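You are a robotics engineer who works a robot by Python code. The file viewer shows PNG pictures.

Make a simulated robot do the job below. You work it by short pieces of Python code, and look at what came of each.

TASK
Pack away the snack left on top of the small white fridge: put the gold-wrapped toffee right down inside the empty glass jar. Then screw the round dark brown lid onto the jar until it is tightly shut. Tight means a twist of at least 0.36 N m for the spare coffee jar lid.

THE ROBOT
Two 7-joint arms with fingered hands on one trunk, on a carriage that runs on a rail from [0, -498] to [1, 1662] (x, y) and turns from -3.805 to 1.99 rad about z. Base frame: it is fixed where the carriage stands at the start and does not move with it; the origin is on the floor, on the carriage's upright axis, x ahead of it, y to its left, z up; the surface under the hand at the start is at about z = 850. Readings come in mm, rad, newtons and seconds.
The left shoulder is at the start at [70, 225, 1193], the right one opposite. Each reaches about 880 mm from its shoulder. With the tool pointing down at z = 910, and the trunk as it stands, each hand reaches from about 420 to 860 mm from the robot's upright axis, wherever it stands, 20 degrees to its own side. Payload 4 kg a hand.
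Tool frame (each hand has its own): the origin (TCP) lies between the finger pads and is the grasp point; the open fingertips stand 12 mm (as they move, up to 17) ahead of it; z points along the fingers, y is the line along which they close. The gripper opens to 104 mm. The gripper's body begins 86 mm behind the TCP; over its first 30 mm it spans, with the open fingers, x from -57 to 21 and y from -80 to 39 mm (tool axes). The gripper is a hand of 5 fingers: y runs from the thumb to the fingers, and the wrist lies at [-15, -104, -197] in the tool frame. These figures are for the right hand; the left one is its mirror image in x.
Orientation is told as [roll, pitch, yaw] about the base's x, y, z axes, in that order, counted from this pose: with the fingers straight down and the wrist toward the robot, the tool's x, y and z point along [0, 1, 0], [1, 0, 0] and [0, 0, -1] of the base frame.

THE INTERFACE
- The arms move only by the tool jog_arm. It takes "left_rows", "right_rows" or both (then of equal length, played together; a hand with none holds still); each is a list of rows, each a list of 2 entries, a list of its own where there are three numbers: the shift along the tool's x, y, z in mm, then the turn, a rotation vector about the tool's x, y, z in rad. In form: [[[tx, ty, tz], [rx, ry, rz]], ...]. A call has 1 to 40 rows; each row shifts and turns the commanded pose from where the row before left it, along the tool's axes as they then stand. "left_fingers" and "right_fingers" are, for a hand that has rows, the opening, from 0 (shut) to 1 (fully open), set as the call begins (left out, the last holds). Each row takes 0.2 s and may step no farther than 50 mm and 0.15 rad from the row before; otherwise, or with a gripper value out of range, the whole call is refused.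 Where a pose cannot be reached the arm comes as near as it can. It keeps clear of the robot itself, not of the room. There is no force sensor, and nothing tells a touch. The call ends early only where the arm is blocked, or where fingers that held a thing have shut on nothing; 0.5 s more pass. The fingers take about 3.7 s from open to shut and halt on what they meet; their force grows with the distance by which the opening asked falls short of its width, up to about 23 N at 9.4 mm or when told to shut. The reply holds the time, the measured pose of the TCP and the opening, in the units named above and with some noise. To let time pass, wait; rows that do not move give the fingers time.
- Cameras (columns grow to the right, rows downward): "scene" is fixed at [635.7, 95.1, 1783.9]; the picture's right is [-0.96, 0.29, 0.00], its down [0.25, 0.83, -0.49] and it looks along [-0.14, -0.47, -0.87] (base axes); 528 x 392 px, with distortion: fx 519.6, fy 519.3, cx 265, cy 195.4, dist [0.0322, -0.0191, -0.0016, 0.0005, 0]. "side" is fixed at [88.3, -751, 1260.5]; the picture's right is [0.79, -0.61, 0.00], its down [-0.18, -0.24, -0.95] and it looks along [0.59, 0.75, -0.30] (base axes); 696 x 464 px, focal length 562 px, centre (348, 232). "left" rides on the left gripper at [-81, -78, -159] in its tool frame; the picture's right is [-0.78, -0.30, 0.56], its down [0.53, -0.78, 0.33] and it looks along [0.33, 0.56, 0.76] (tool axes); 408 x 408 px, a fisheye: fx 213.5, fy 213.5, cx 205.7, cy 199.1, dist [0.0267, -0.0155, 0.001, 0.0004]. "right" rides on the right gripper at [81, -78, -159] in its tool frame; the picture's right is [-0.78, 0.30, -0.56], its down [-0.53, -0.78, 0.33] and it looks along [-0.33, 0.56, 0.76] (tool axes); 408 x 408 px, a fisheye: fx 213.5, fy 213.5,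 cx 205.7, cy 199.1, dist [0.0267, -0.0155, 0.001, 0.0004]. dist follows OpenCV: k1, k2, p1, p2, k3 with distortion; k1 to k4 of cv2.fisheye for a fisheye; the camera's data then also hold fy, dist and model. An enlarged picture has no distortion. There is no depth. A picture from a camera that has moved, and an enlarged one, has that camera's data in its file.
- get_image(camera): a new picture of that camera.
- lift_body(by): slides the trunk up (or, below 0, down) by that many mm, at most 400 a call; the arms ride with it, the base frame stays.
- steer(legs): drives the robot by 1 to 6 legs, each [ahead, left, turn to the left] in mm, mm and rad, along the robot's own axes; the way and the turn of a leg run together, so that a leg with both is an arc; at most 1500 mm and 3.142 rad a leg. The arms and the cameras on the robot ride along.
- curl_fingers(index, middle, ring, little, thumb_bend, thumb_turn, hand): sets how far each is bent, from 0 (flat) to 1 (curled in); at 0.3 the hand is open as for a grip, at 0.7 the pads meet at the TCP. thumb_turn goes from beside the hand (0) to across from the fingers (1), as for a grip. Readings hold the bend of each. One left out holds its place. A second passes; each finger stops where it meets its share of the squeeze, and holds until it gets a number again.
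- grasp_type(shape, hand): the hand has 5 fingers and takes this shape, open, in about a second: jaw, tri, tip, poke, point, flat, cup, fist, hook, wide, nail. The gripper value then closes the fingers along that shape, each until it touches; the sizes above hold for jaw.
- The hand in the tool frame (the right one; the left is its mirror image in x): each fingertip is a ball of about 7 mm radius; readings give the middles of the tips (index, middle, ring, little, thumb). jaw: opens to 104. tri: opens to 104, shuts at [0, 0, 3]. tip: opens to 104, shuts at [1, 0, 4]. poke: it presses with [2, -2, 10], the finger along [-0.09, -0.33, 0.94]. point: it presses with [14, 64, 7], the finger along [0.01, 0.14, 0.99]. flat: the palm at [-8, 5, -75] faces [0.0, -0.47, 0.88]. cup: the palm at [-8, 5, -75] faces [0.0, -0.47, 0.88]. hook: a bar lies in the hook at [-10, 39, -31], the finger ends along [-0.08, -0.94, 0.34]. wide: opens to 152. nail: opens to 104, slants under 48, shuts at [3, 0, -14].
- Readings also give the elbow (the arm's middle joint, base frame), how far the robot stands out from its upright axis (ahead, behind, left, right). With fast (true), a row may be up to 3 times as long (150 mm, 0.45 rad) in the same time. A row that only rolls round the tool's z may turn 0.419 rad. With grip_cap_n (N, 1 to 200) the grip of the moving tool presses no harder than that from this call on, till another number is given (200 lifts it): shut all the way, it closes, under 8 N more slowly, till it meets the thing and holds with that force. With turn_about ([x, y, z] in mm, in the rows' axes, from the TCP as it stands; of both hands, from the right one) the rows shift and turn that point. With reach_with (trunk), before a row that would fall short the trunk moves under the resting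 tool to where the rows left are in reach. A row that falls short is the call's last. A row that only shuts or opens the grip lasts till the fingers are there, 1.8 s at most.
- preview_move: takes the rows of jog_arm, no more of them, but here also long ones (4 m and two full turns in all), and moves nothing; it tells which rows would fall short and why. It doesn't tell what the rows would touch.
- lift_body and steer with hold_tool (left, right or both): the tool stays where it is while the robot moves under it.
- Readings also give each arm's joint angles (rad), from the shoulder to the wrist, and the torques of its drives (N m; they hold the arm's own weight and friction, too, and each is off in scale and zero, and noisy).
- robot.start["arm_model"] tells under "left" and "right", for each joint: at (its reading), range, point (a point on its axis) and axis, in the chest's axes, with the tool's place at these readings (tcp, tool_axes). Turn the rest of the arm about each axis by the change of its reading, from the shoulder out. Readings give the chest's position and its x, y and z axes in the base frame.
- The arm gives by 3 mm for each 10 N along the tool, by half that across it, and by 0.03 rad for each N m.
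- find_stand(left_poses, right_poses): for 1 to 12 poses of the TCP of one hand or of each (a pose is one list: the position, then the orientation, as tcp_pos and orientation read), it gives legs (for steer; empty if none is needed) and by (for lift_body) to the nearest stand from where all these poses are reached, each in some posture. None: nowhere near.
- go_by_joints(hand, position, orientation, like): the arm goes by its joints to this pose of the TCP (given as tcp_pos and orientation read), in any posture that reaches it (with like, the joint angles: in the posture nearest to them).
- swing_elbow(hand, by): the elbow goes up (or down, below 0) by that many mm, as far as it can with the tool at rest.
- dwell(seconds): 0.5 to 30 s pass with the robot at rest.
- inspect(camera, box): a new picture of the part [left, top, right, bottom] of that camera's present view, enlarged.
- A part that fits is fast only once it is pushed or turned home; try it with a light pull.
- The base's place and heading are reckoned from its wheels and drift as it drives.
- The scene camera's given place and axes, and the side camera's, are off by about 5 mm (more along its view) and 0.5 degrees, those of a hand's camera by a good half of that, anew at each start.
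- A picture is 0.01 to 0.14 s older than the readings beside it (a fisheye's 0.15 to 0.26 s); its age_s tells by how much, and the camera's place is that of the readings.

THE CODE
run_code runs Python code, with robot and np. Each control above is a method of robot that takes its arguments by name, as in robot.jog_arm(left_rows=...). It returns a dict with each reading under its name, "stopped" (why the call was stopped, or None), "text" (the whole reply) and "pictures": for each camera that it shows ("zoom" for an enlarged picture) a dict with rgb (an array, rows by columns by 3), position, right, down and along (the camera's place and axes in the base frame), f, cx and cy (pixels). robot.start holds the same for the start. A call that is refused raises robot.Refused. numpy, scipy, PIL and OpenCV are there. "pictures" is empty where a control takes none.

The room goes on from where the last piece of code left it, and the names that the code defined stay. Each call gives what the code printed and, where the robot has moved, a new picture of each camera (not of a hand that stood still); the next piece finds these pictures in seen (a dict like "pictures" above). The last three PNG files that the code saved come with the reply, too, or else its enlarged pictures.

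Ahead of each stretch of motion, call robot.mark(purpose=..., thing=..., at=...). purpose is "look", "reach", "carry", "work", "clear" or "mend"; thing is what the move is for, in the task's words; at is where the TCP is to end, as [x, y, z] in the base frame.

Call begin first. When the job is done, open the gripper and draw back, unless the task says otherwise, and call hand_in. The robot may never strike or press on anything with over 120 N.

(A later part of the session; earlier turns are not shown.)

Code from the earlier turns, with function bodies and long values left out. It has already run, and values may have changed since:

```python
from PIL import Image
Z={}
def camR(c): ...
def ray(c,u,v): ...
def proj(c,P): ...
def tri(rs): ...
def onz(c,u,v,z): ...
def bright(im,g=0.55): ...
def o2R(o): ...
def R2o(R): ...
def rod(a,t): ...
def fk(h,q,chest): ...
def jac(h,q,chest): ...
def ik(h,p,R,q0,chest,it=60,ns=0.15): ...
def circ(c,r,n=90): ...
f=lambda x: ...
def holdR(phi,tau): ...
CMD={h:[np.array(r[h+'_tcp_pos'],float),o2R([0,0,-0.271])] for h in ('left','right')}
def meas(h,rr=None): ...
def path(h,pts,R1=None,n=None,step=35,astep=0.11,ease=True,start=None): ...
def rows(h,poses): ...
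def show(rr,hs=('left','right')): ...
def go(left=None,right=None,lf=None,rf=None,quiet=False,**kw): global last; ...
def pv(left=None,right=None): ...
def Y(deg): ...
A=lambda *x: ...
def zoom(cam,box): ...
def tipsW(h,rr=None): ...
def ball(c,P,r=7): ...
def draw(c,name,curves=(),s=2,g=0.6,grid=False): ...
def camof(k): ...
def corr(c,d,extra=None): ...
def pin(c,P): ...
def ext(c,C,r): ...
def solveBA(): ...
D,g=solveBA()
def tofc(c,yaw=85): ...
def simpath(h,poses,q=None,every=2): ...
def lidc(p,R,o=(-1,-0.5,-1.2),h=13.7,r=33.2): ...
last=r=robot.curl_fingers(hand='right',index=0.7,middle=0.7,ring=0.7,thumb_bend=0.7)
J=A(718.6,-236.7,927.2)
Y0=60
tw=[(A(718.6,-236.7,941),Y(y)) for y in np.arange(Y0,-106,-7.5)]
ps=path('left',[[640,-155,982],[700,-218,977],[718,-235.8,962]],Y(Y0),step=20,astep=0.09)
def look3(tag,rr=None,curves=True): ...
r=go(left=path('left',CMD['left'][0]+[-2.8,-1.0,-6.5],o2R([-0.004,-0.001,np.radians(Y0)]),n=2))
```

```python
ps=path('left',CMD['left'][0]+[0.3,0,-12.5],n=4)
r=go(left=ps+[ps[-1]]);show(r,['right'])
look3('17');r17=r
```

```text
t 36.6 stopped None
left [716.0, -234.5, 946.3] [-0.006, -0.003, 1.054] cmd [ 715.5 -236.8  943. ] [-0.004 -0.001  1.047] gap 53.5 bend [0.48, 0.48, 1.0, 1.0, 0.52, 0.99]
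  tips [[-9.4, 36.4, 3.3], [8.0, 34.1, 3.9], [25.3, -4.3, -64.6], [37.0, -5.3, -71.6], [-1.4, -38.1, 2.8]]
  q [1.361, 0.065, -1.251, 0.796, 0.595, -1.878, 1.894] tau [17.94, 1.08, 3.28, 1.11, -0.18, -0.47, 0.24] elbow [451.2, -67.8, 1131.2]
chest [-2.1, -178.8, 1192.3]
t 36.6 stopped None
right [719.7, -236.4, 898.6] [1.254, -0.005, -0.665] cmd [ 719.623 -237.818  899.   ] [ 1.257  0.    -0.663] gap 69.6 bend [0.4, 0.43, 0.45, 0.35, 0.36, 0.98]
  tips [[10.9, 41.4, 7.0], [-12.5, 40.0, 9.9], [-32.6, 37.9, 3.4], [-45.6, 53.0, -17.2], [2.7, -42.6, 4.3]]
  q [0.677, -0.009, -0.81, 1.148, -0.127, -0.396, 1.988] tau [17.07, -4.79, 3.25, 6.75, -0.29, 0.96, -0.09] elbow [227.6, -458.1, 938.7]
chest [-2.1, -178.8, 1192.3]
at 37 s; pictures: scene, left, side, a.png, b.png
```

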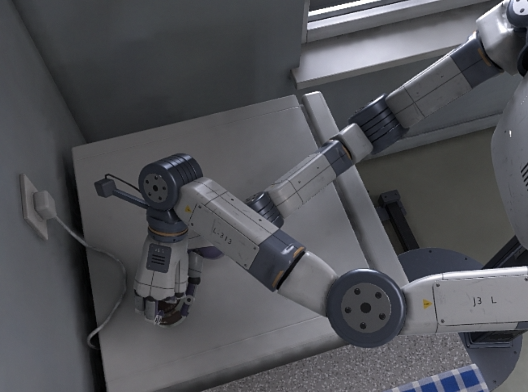

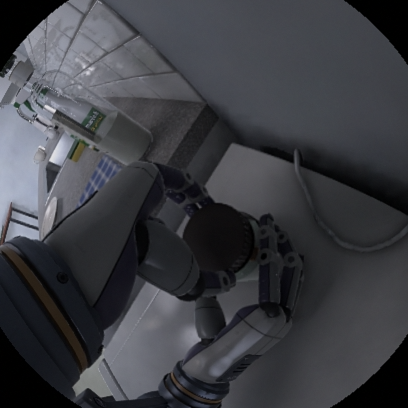

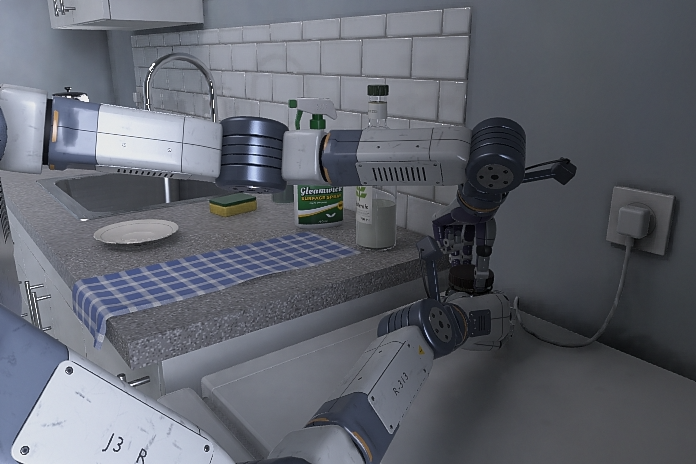

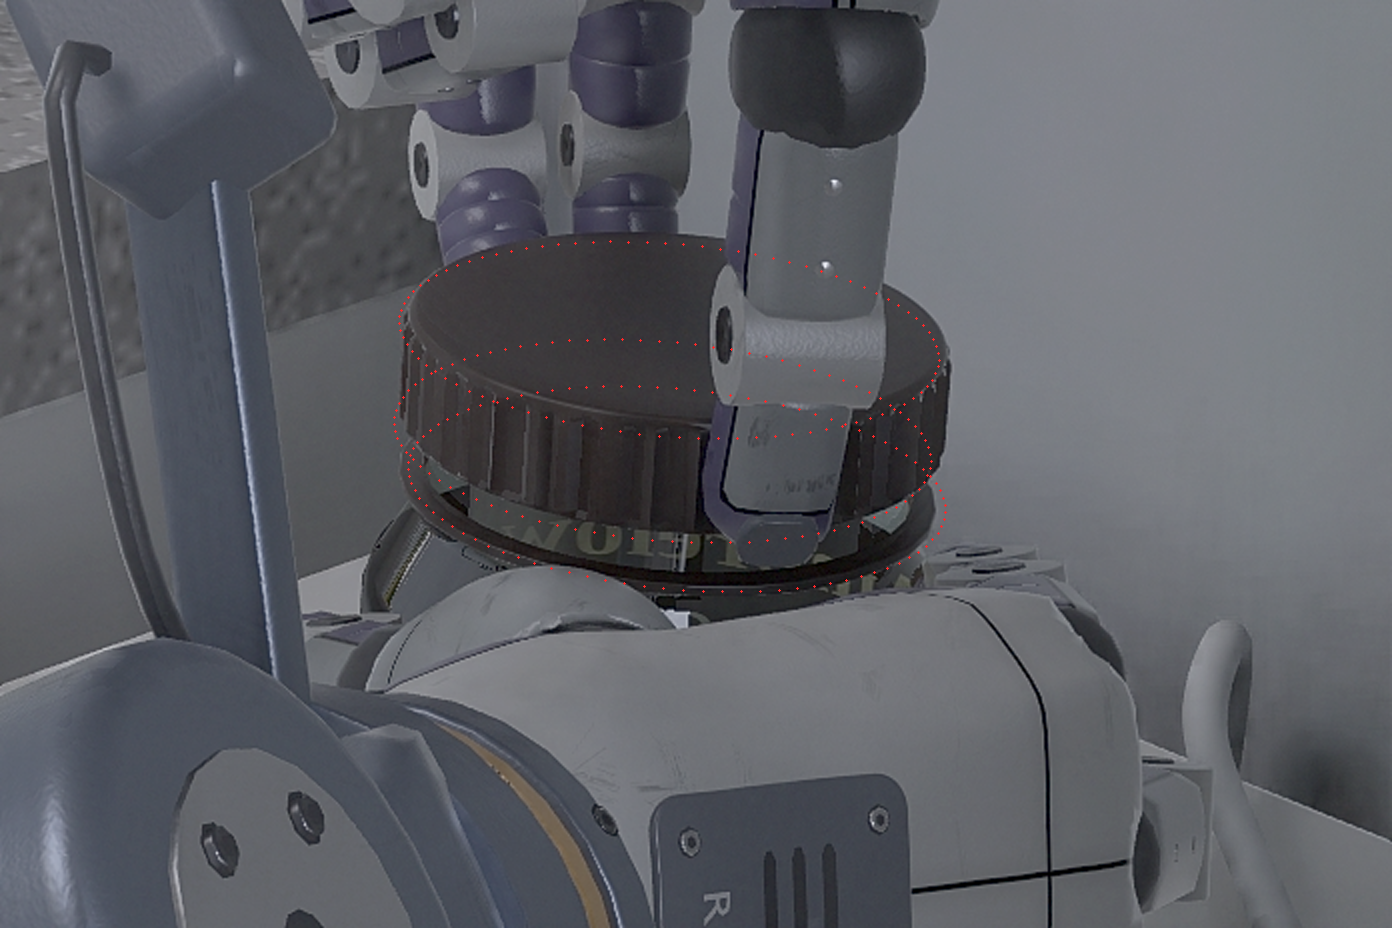

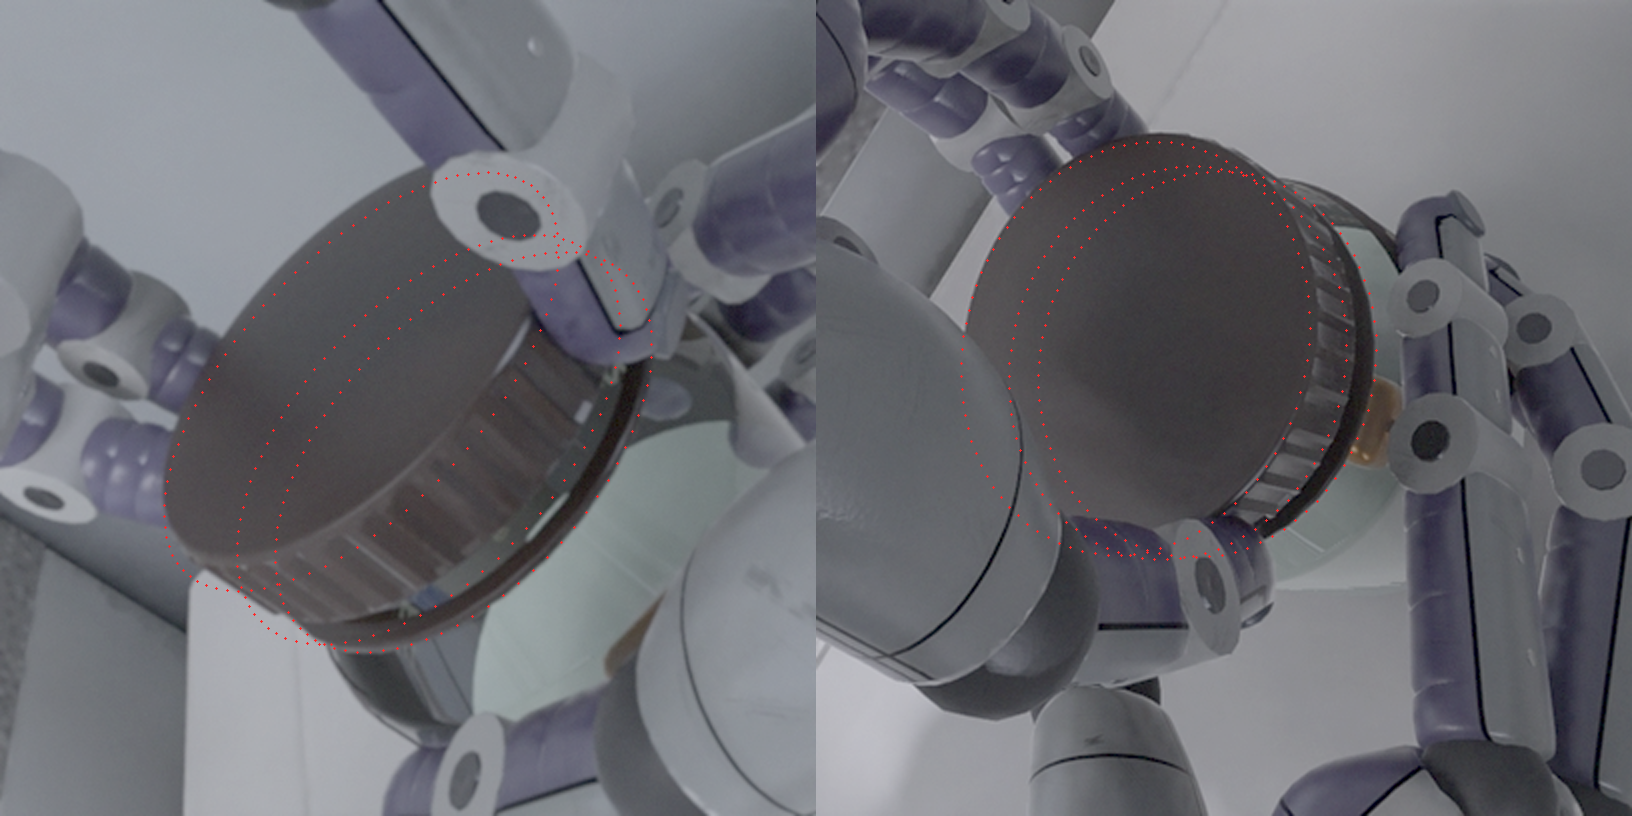

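```python
robot.mark(purpose='work',thing='round dark brown lid',at=[718,-236,944])
OFF=A(-1.4,-0.4,0)
def twist(y1,dz=0,dxy=(0,0),stepdeg=7,off=None):
    off=OFF if off is None else off
    p,R=CMD['left'];o=R2o(R);y0=np.degrees(o[2]);C=p+R@off;n=max(1,int(np.ceil(abs(y1-y0)/stepdeg)));out=[]
    for u in np.arange(1,n+1)/n:
        Rn=o2R([o[0]*(1-u),o[1]*(1-u),np.radians(y0+(y1-y0)*u)]);out.append((C+u*A(dxy[0],dxy[1],dz)-Rn@off,Rn))
    return out
ps=twist(-15,dz=-0.5,dxy=(0.7,0))
r=go(left=ps);show(r,['right'])
look3('18',curves=False);r18=r
```

```text
t 39.2 stopped None
left [718.2, -235.7, 944.5] [0.003, -0.004, -0.255] cmd [ 717.961 -236.598  942.505] [ 0.     0.    -0.262] gap 53.5 bend [0.48, 0.48, 1.0, 1.0, 0.52, 1.0]
  tips [[-7.7, 36.1, 3.5], [8.8, 35.5, 4.6], [25.3, -4.3, -64.6], [37.0, -5.3, -71.6], [1.2, -37.0, 3.2]]
  q [1.3, 0.49, -1.281, 1.349, 0.812, -1.236, 0.885] tau [16.62, 1.27, 5.28, 1.02, -0.02, 0.53, 0.23] elbow [453.1, 76.5, 1117.2]
chest [-2.0, -178.6, 1192.2]
t 39.2 stopped None
right [719.8, -236.7, 898.7] [1.255, -0.003, -0.668] cmd [ 719.623 -237.818  899.   ] [ 1.257  0.    -0.663] gap 69.6 bend [0.4, 0.43, 0.45, 0.35, 0.36, 0.98]
  tips [[10.9, 41.4, 7.0], [-12.5, 40.0, 9.9], [-32.6, 37.9, 3.4], [-45.6, 53.0, -17.2], [2.7, -42.6, 4.3]]
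  q [0.675, -0.009, -0.808, 1.15, -0.129, -0.398, 1.988] tau [17.44, -6.16, 2.84, 6.71, -0.28, 1.31, -0.12] elbow [224.5, -456.2, 939.6]
chest [-2.0, -178.6, 1192.2]
at 39 s; pictures: scene, left, side, a.png, b.png
```

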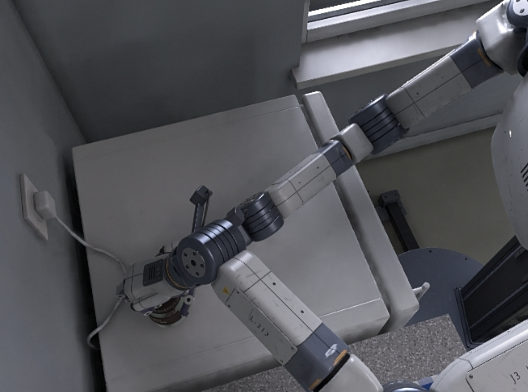

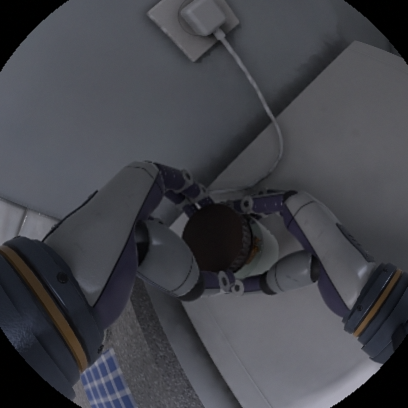

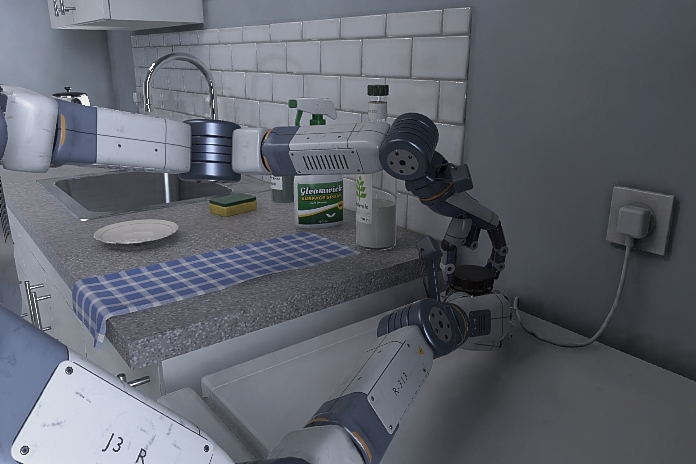

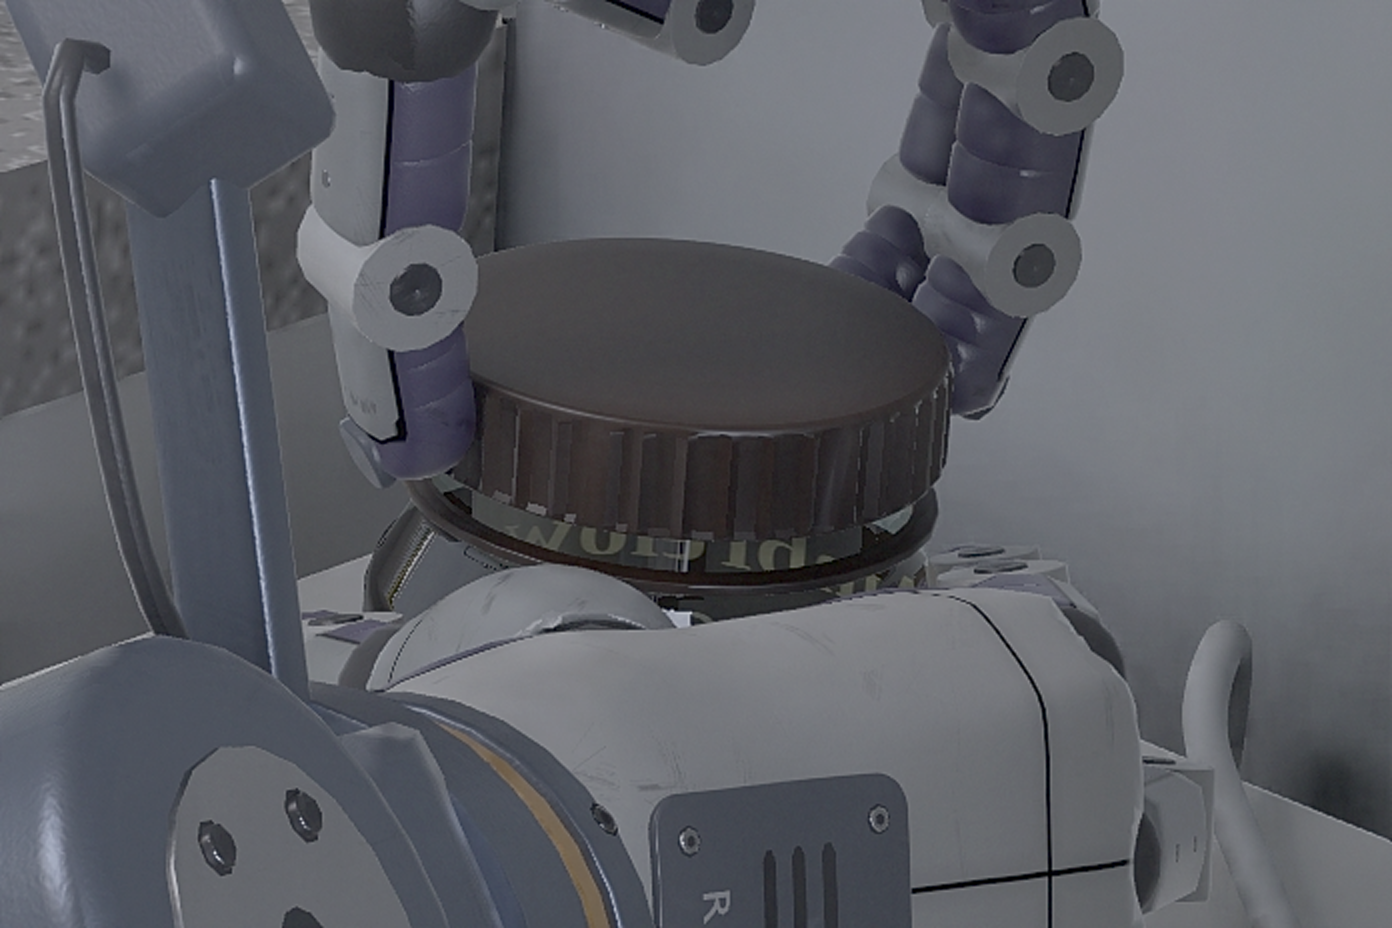

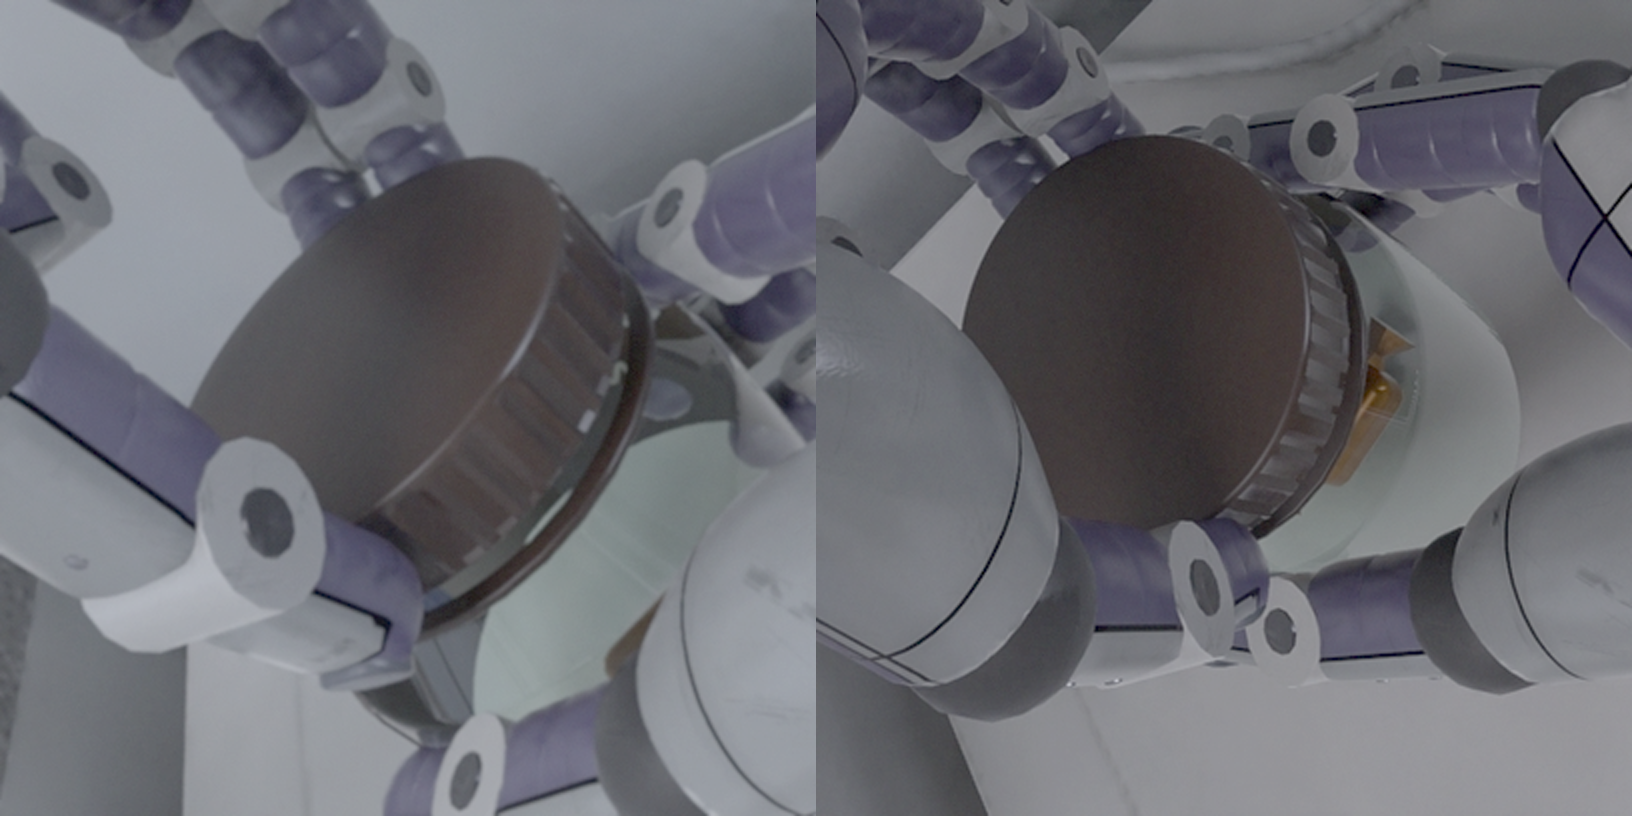

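```python
ps=twist(-96,dz=-0.6,dxy=(0.2,0))
r=go(left=ps);show(r,['right'])
look3('19',curves=False);r19=r
```

```text
t 42.1 stopped None
left [719.8, -236.4, 944.7] [-0.005, -0.004, -1.665] cmd [ 718.763 -238.391  941.905] [ 0.     0.    -1.676] gap 53.8 bend [0.48, 0.49, 1.0, 1.0, 0.52, 1.0]
  tips [[-8.6, 36.4, 3.4], [8.8, 35.5, 4.6], [25.3, -4.3, -64.6], [37.0, -5.3, -71.6], [-0.8, -37.9, 2.7]]
  q [1.344, 0.298, -1.068, 0.632, 1.688, -1.374, -1.173] tau [19.65, 0.5, 3.11, 1.89, 0.49, 0.2, 0.12] elbow [461.5, 12.3, 1126.7]
chest [-2.0, -178.7, 1192.4]
t 42.1 stopped None
right [719.8, -236.7, 898.7] [1.257, -0.003, -0.668] cmd [ 719.623 -237.818  899.   ] [ 1.257  0.    -0.663] gap 69.6 bend [0.4, 0.43, 0.45, 0.35, 0.36, 0.98]
  tips [[10.9, 41.4, 7.0], [-12.5, 40.0, 9.9], [-32.6, 37.9, 3.4], [-45.6, 53.0, -17.2], [2.7, -42.6, 4.3]]
  q [0.675, -0.01, -0.808, 1.15, -0.131, -0.398, 1.988] tau [17.68, -5.14, 2.45, 6.53, -0.11, 1.3, -0.13] elbow [224.5, -456.2, 939.6]
chest [-2.0, -178.7, 1192.4]
at 42 s; pictures: scene, left, side, a.png, b.png
```

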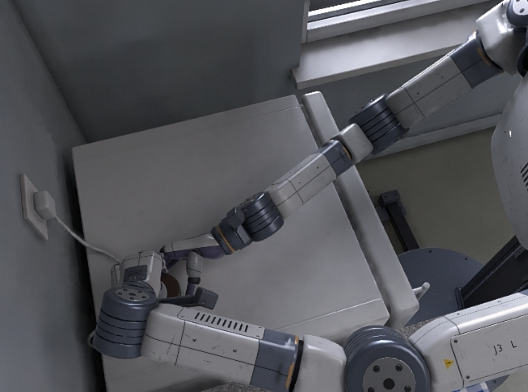

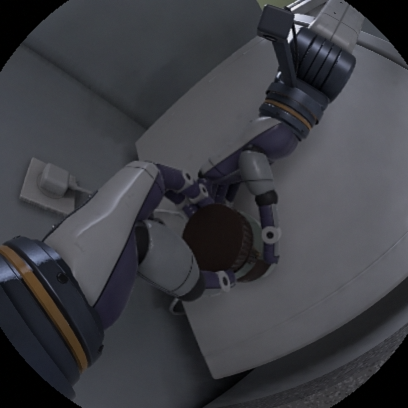

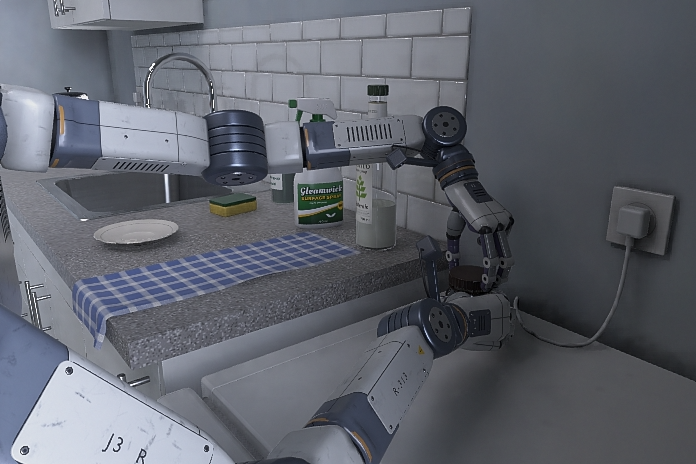

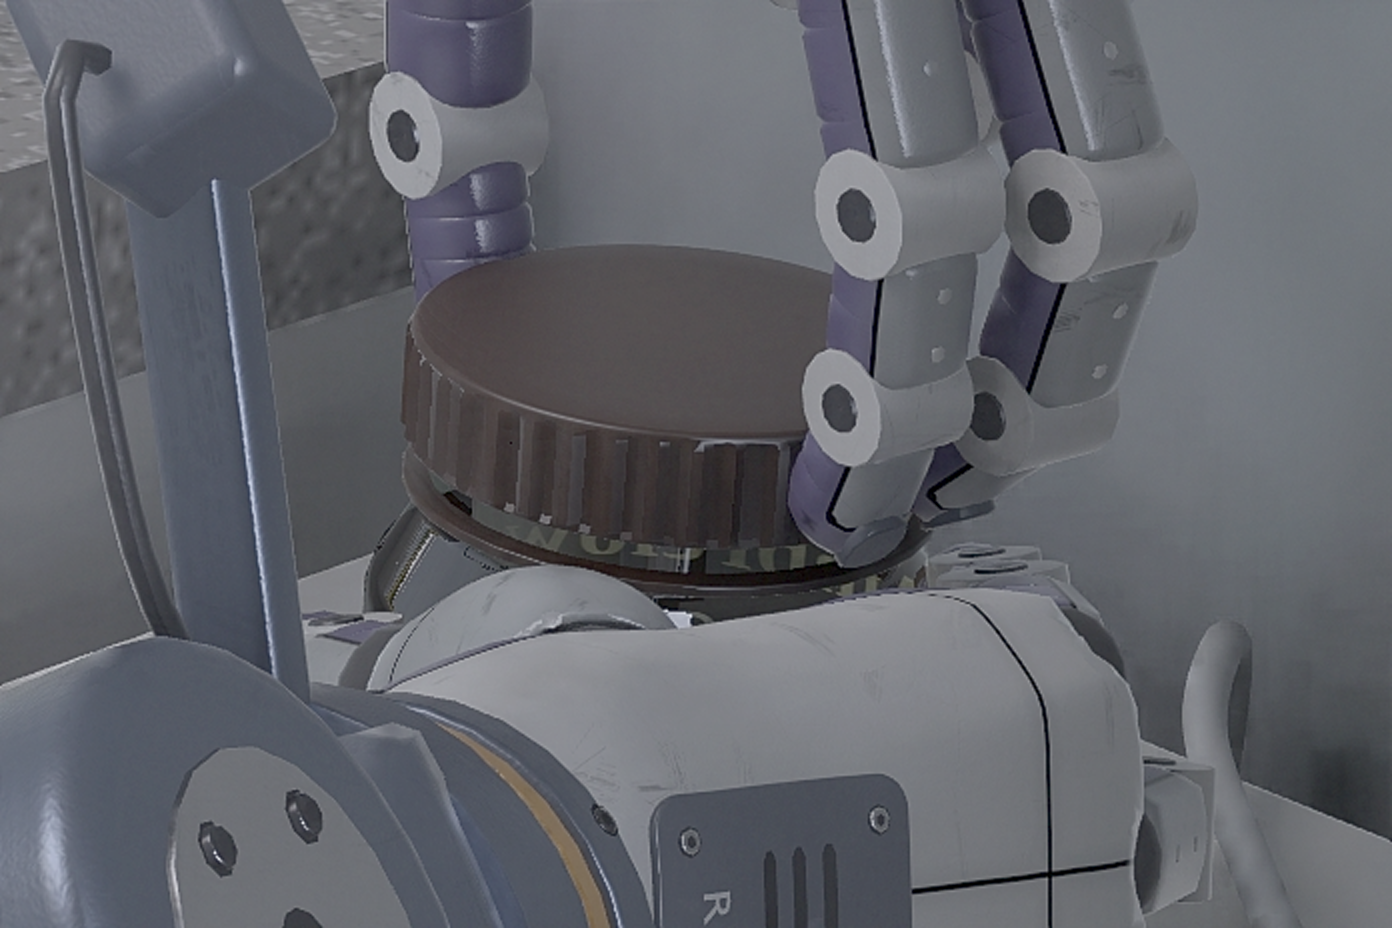

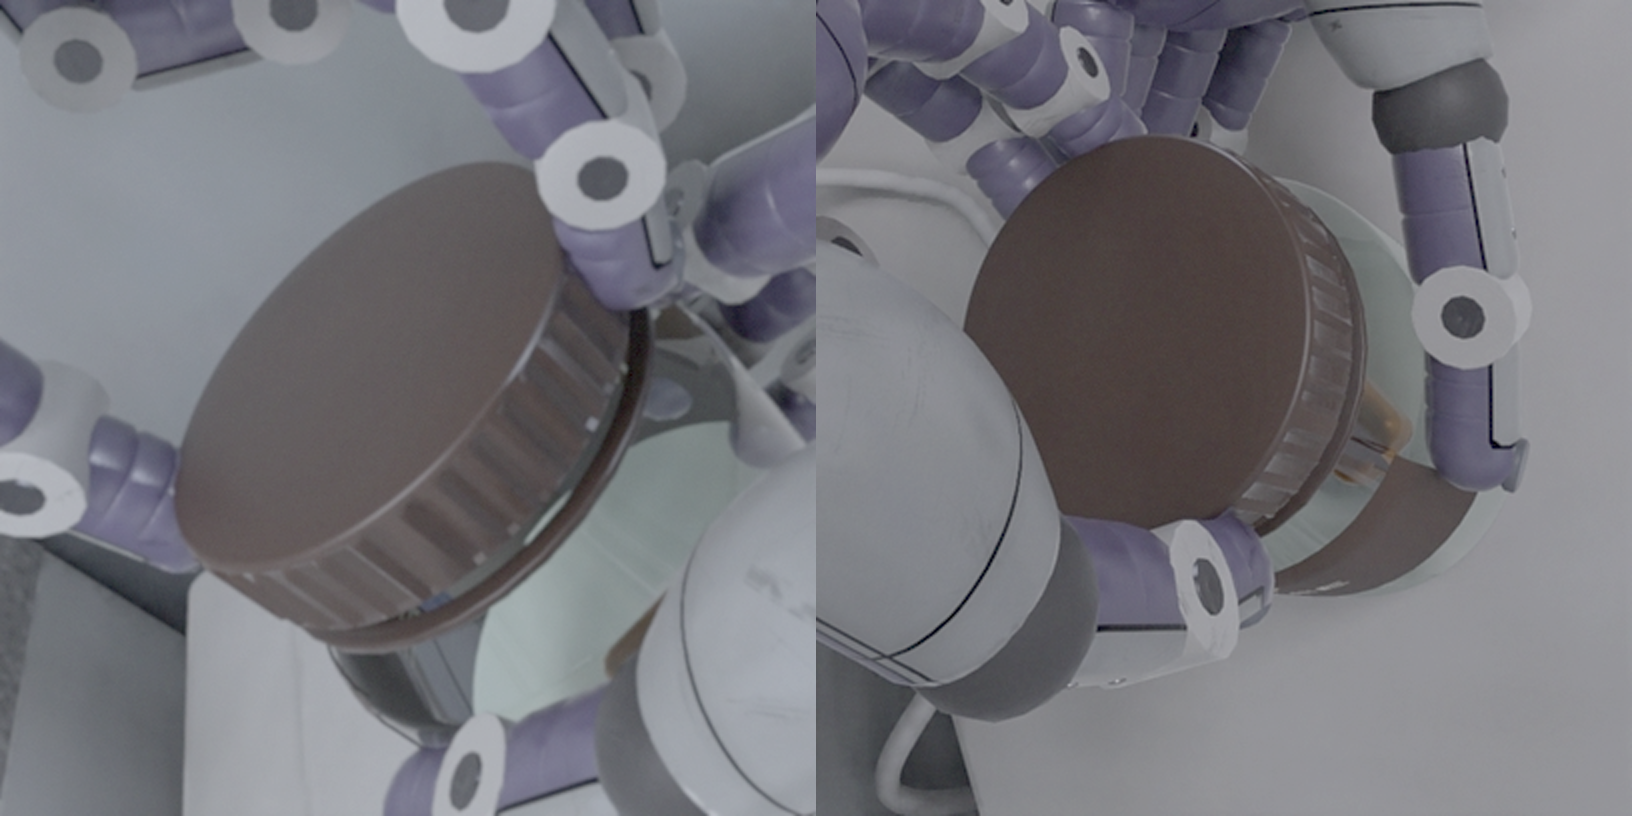

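```python
def regrip(y1,zc):
    p,R=CMD['left']
    r=go(left=[(p+[0,0,1.0],R),(p+[0,0,2.0],R)]+[(p+[0,0,2.3],R)]*2,lf=0.78,quiet=True)
    print('gap',r['left_finger_gap'])
    if r['stopped'] or r['left_finger_gap']<72:return r
    C=CMD['left'][0]+CMD['left'][1]@OFF
    ps=twist(y1,dz=zc-C[2],dxy=A(717.2,-237.4)-C[:2],stepdeg=8.3)
    ps=[(p+[0,0,4*np.sin(np.pi*(i+1)/len(ps))],R) for i,(p,R) in enumerate(ps)]
    r=go(left=ps)
    return r
r=regrip(60,943.8)
look3('20',curves=False);r20=r
```

```text
gap 80.2
t 47.7 stopped None
left [716.9, -235.0, 944.4] [0.003, 0.004, 1.059] cmd [ 716.188 -236.354  943.8  ] [0.    0.    1.047] gap 80.1 bend [0.39, 0.39, 0.95, 0.96, 0.4, 0.98]
  tips [[-9.5, 47.7, 4.5], [9.4, 47.9, 3.8], [25.0, -7.2, -56.3], [35.6, -9.0, -62.0], [-0.5, -49.4, 2.7]]
  q [1.382, 0.061, -1.297, 0.771, 0.649, -1.862, 1.901] tau [21.83, 0.17, 3.82, 1.01, -0.52, -0.26, 0.32] elbow [448.9, -69.4, 1131.2]
chest [-1.6, -179.3, 1192.2]
at 48 s; pictures: scene, left, side, a.png, b.png
```

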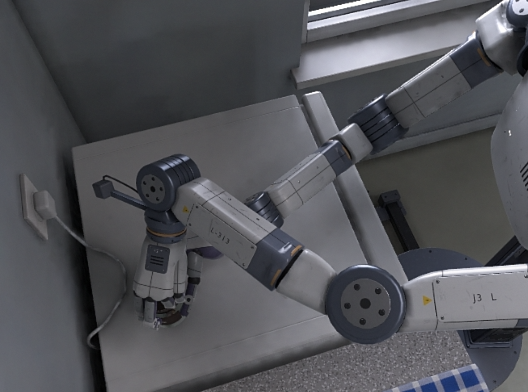

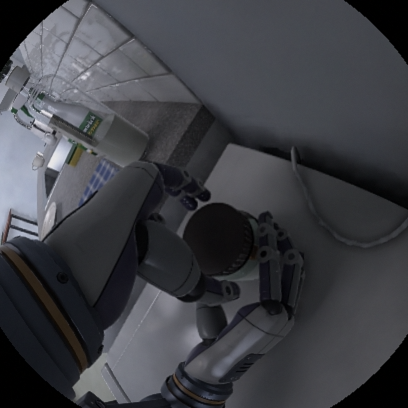

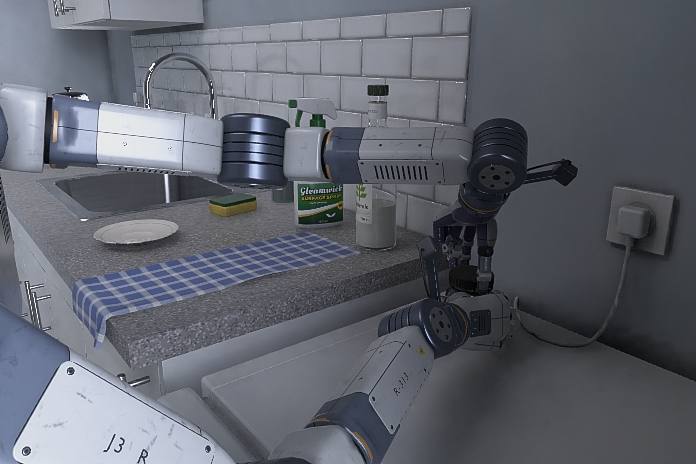

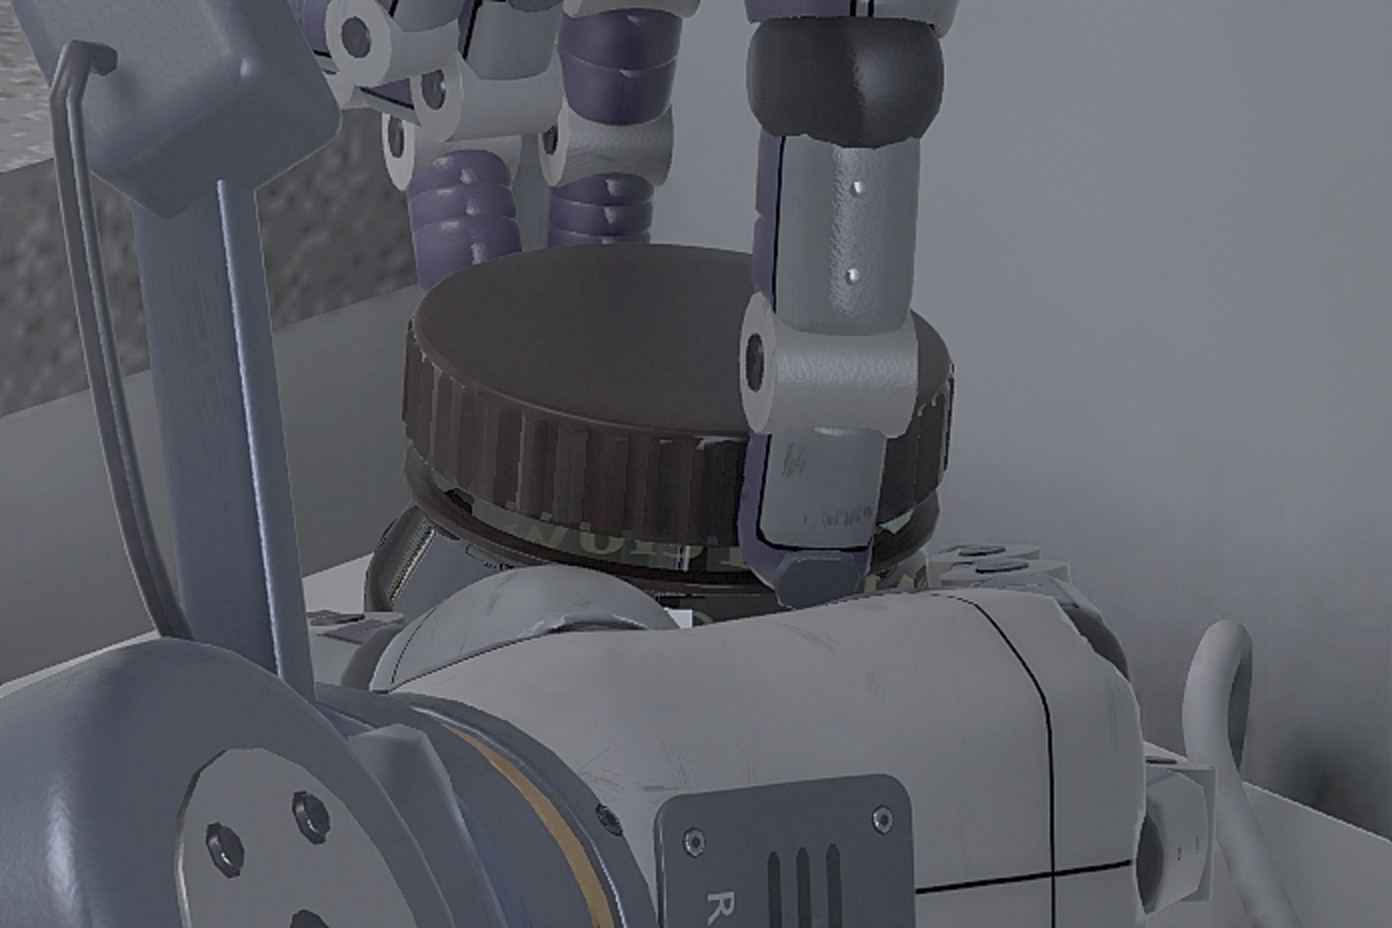

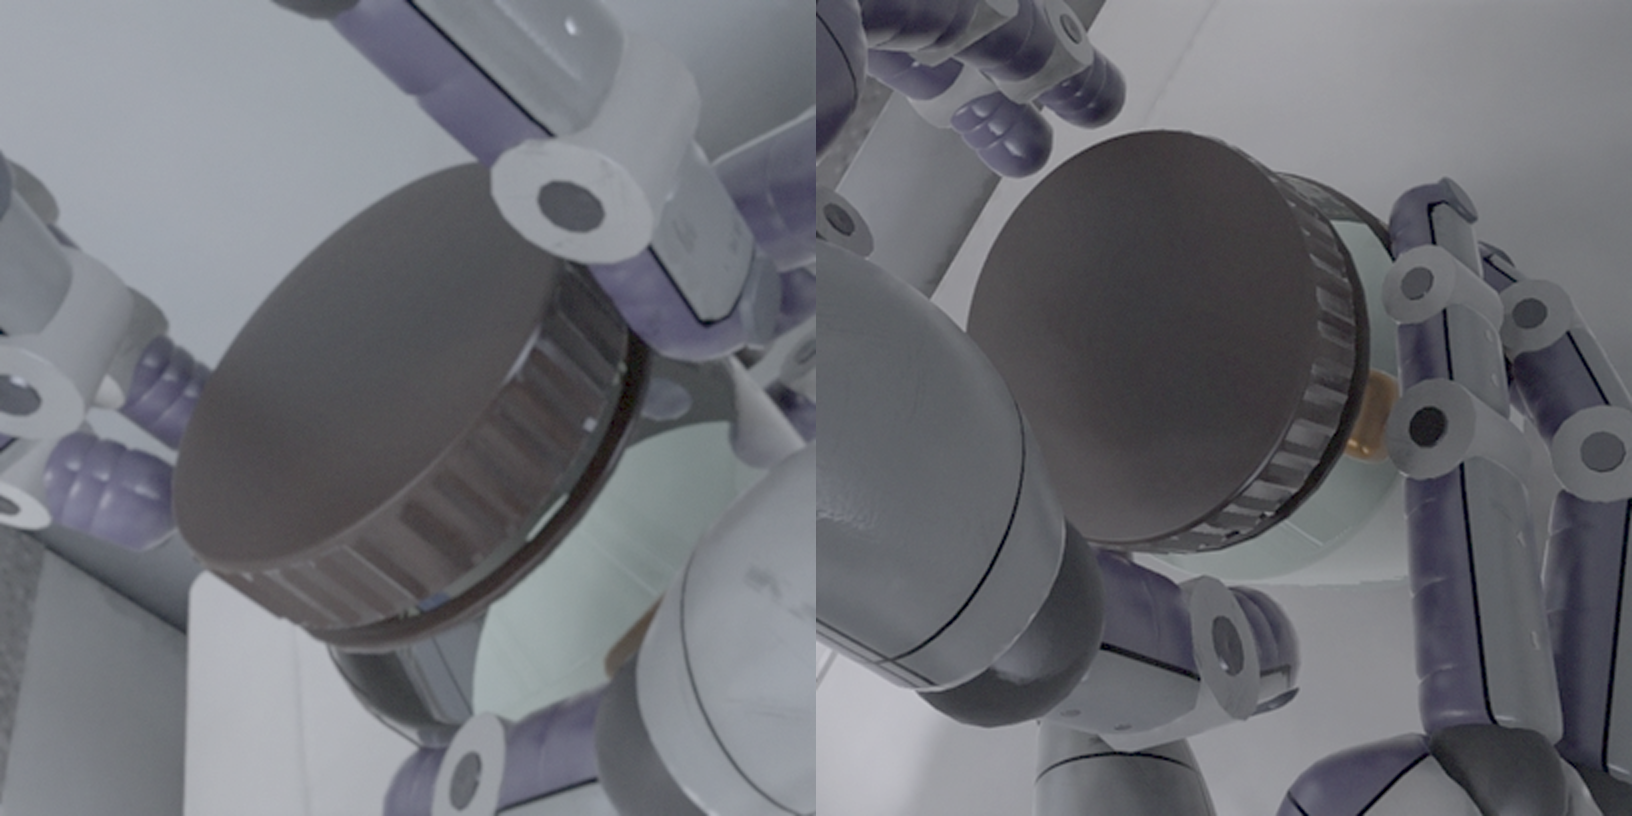

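```python
LOG=[]
def status(r):
    lag=r['left_orientation'][2]-R2o(CMD['left'][1])[2];LOG.append((R2o(CMD['left'][1])[2],r))
    print(f"yaw {np.degrees(R2o(CMD['left'][1])[2]):.0f} lag {lag:.3f} dp",np.round(np.array(r['left_tcp_pos'])-CMD['left'][0],1),'Ltau',r['left_joint torques'][4:],'Ryaw',r['right_orientation'][2],'Rtau',r['right_joint torques'][4:],'gap',r['left_finger_gap'],r['right_finger_gap'],r['stopped'])
    return lag
def stroke(ys,stepdeg=7):
    for y in ys:
        y0=np.degrees(R2o(CMD['left'][1])[2])
        r=go(left=twist(y,dz=(y-y0)/360*3.6,dxy=((y0-y)/156*0.8,0),stepdeg=stepdeg),quiet=True);lag=status(r)
        if r['stopped'] or lag>0.019 or r['left_joint torques'][6]<-0.12 or r['left_joint torques'][6]>0.55:break
    return r
p,R=CMD['left']
r=go(left=[(p,R)],lf=0.0,quiet=True);status(r)
r=stroke([-10,-40,-60,-78,-96])
look3('21',curves=False);r21=r
```

```text
yaw 60 lag 0.007 dp [0.6 1.4 0.5] Ltau [-0.7, -0.09, 0.3] Ryaw -0.664 Rtau [-0.15, 0.86, -0.24] gap 54.9 69.6 None
yaw -10 lag 0.010 dp [ 2.1  1.6 -0.1] Ltau [-0.21, 0.74, 0.19] Ryaw -0.667 Rtau [-0.26, 0.95, -0.21] gap 53.5 69.6 None
yaw -40 lag 0.008 dp [0.6 1.8 0.6] Ltau [0.63, 0.78, 0.09] Ryaw -0.67 Rtau [-0.2, 0.89, -0.08] gap 53.6 69.7 None
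yaw -60 lag 0.025 dp [ 1.8  2.4 -0.5] Ltau [0.81, 0.15, -0.07] Ryaw -0.684 Rtau [-0.18, 1.05, -0.05] gap 53.3 69.7 None
at 55 s; pictures: scene, left, side, a.png, b.png
```

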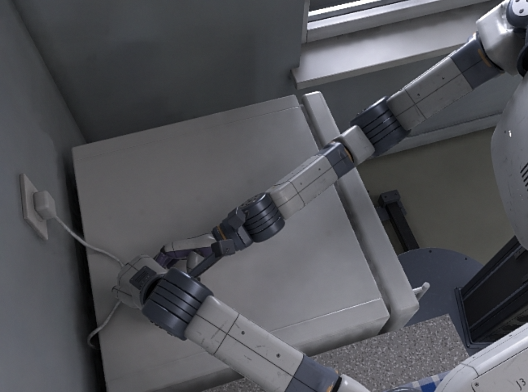

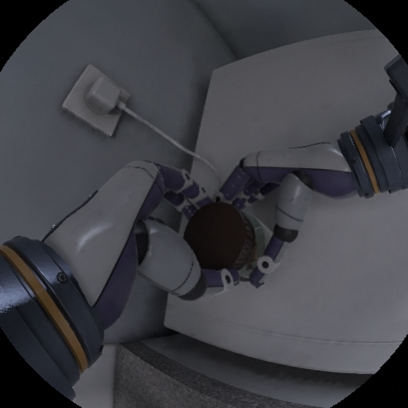

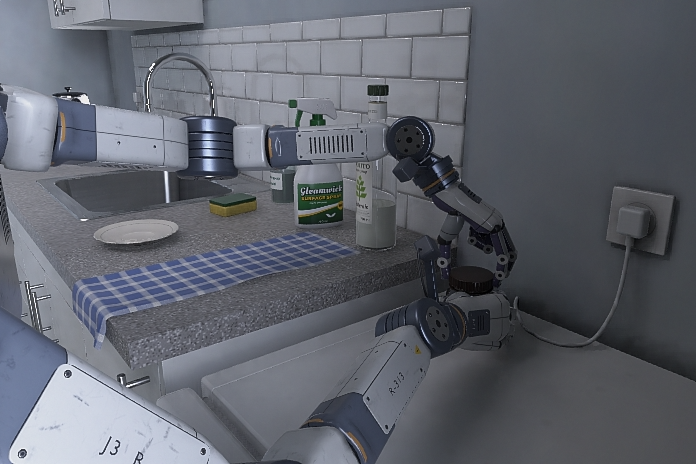

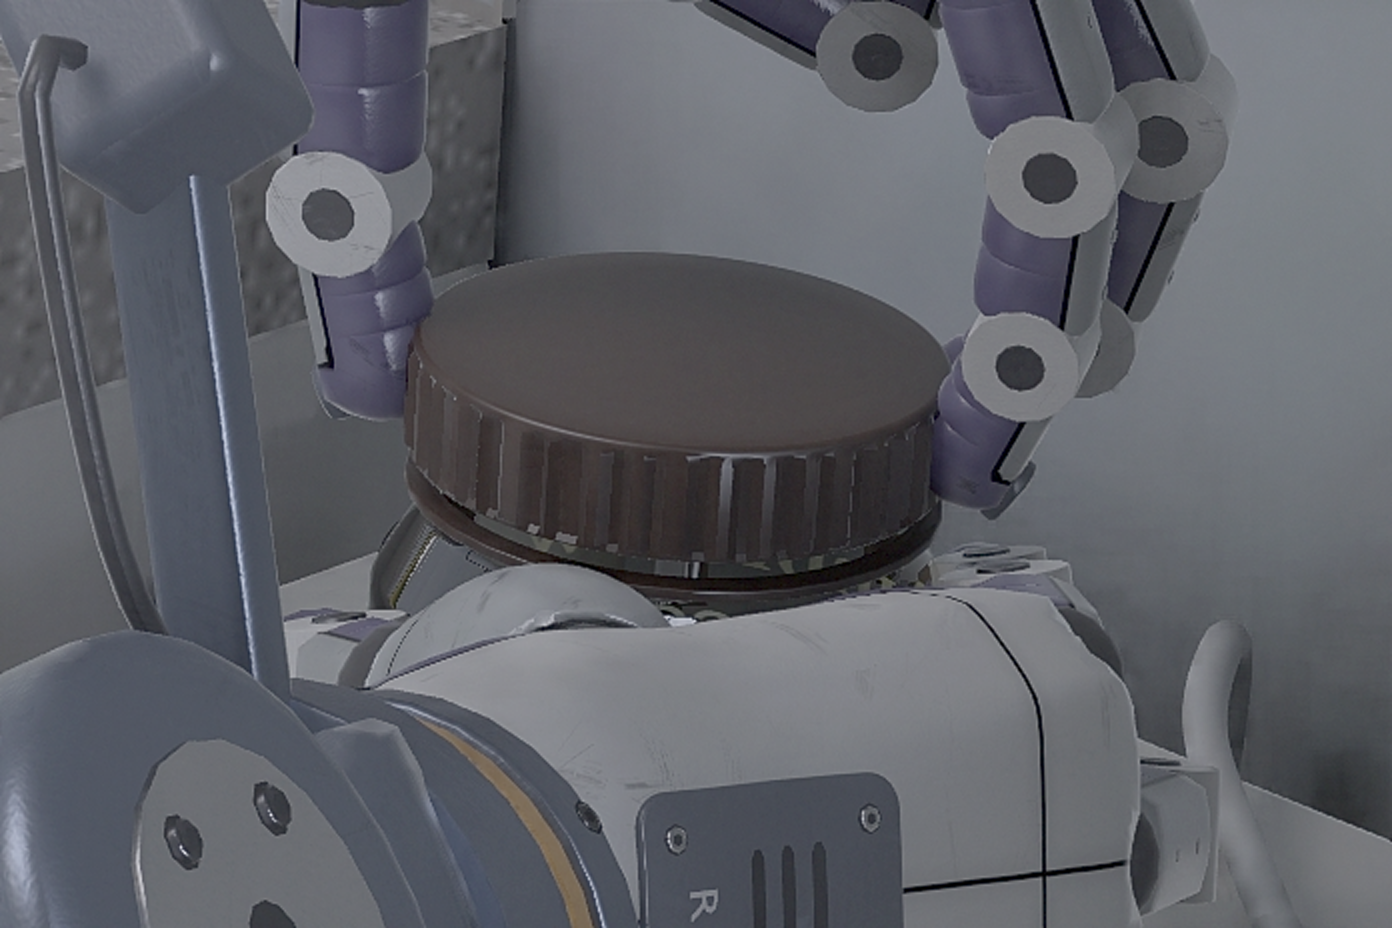

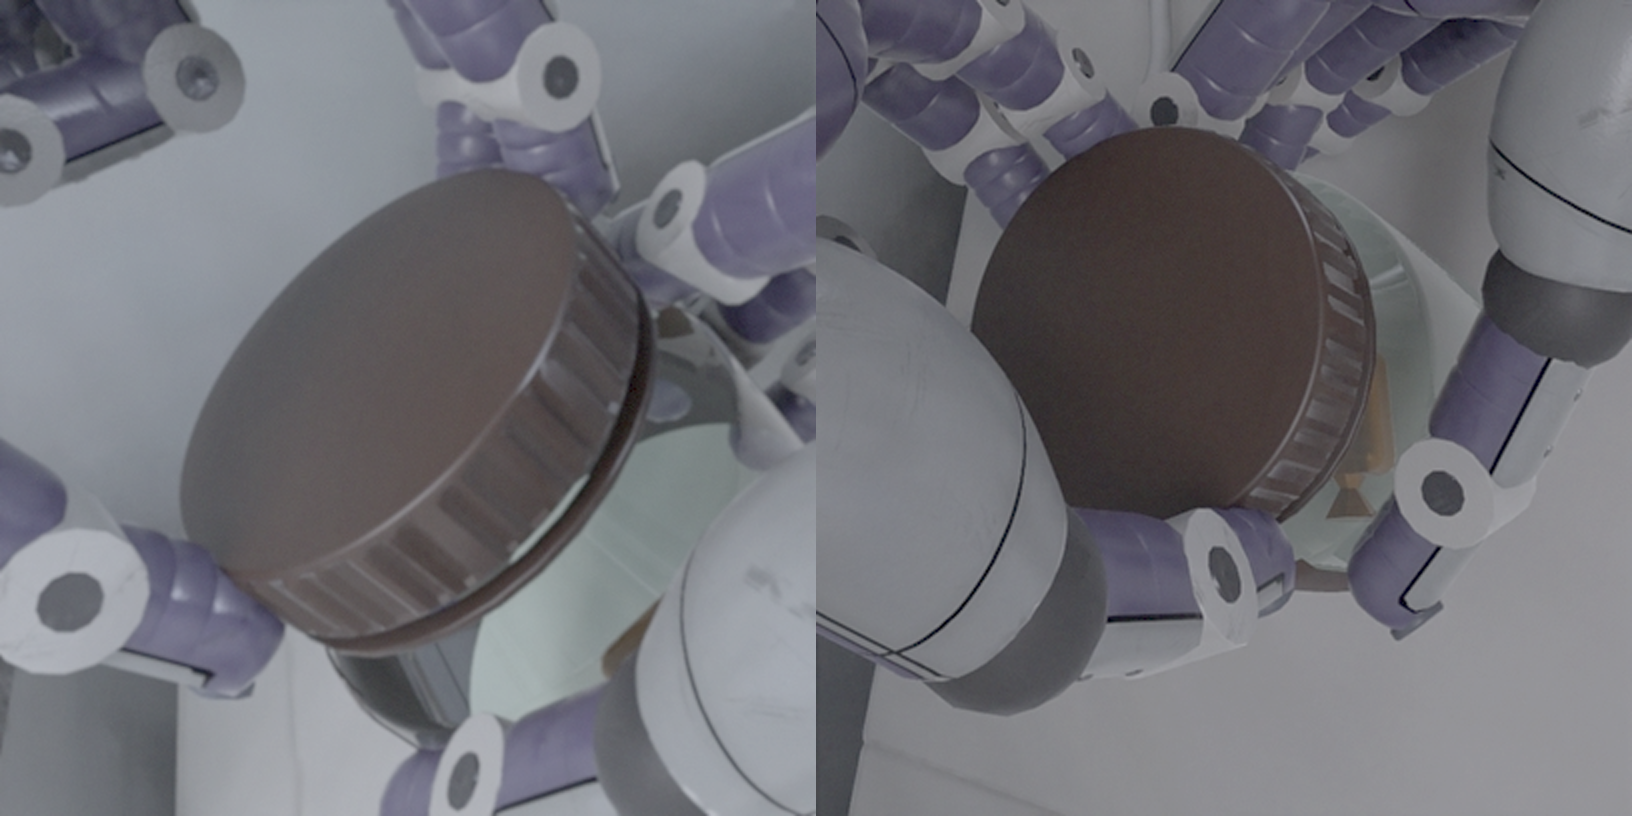

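```python
ps=twist(-70,dz=-0.1,stepdeg=3.5)
r=go(left=ps+[ps[-1]],quiet=True);status(r);show(r)
look3('22',curves=False);r22=r
```

```text
yaw -70 lag 0.027 dp [2.4 1.1 1.8] Ltau [0.96, 0.03, -0.17] Ryaw -0.691 Rtau [0.03, 1.13, -0.15] gap 53.7 69.7 None
t 55.6 stopped None
left [721.7, -236.2, 944.3] [-0.005, 0.002, -1.195] cmd [ 719.268 -237.297  942.5  ] [ 0.     0.    -1.222] gap 53.7 bend [0.48, 0.49, 1.0, 1.0, 0.52, 1.0]
  tips [[-8.6, 35.7, 3.3], [9.2, 34.1, 3.7], [25.5, -5.0, -64.7], [37.0, -4.5, -69.6], [-1.0, -37.9, 2.5]]
  q [1.304, 0.48, -1.192, 1.037, 1.531, -1.08, -0.489] tau [20.24, 0.29, 6.44, 2.93, 0.96, 0.03, -0.17] elbow [458.3, 77.6, 1117.7]
right [720.1, -238.9, 898.4] [1.251, -0.01, -0.691] cmd [ 719.623 -237.818  899.   ] [ 1.257  0.    -0.663] gap 69.7 bend [0.4, 0.43, 0.46, 0.35, 0.35, 0.98]
  tips [[12.7, 40.8, 7.2], [-13.2, 39.1, 8.5], [-34.4, 37.5, 1.1], [-45.6, 53.0, -17.2], [3.2, -43.6, 5.0]]
  q [0.661, -0.024, -0.785, 1.159, -0.171, -0.417, 1.995] tau [16.99, -4.8, 2.12, 6.31, 0.03, 1.13, -0.15] elbow [228.3, -453.1, 934.3]
chest [-1.7, -178.9, 1192.1]
at 56 s; pictures: scene, left, side, a.png, b.png
```

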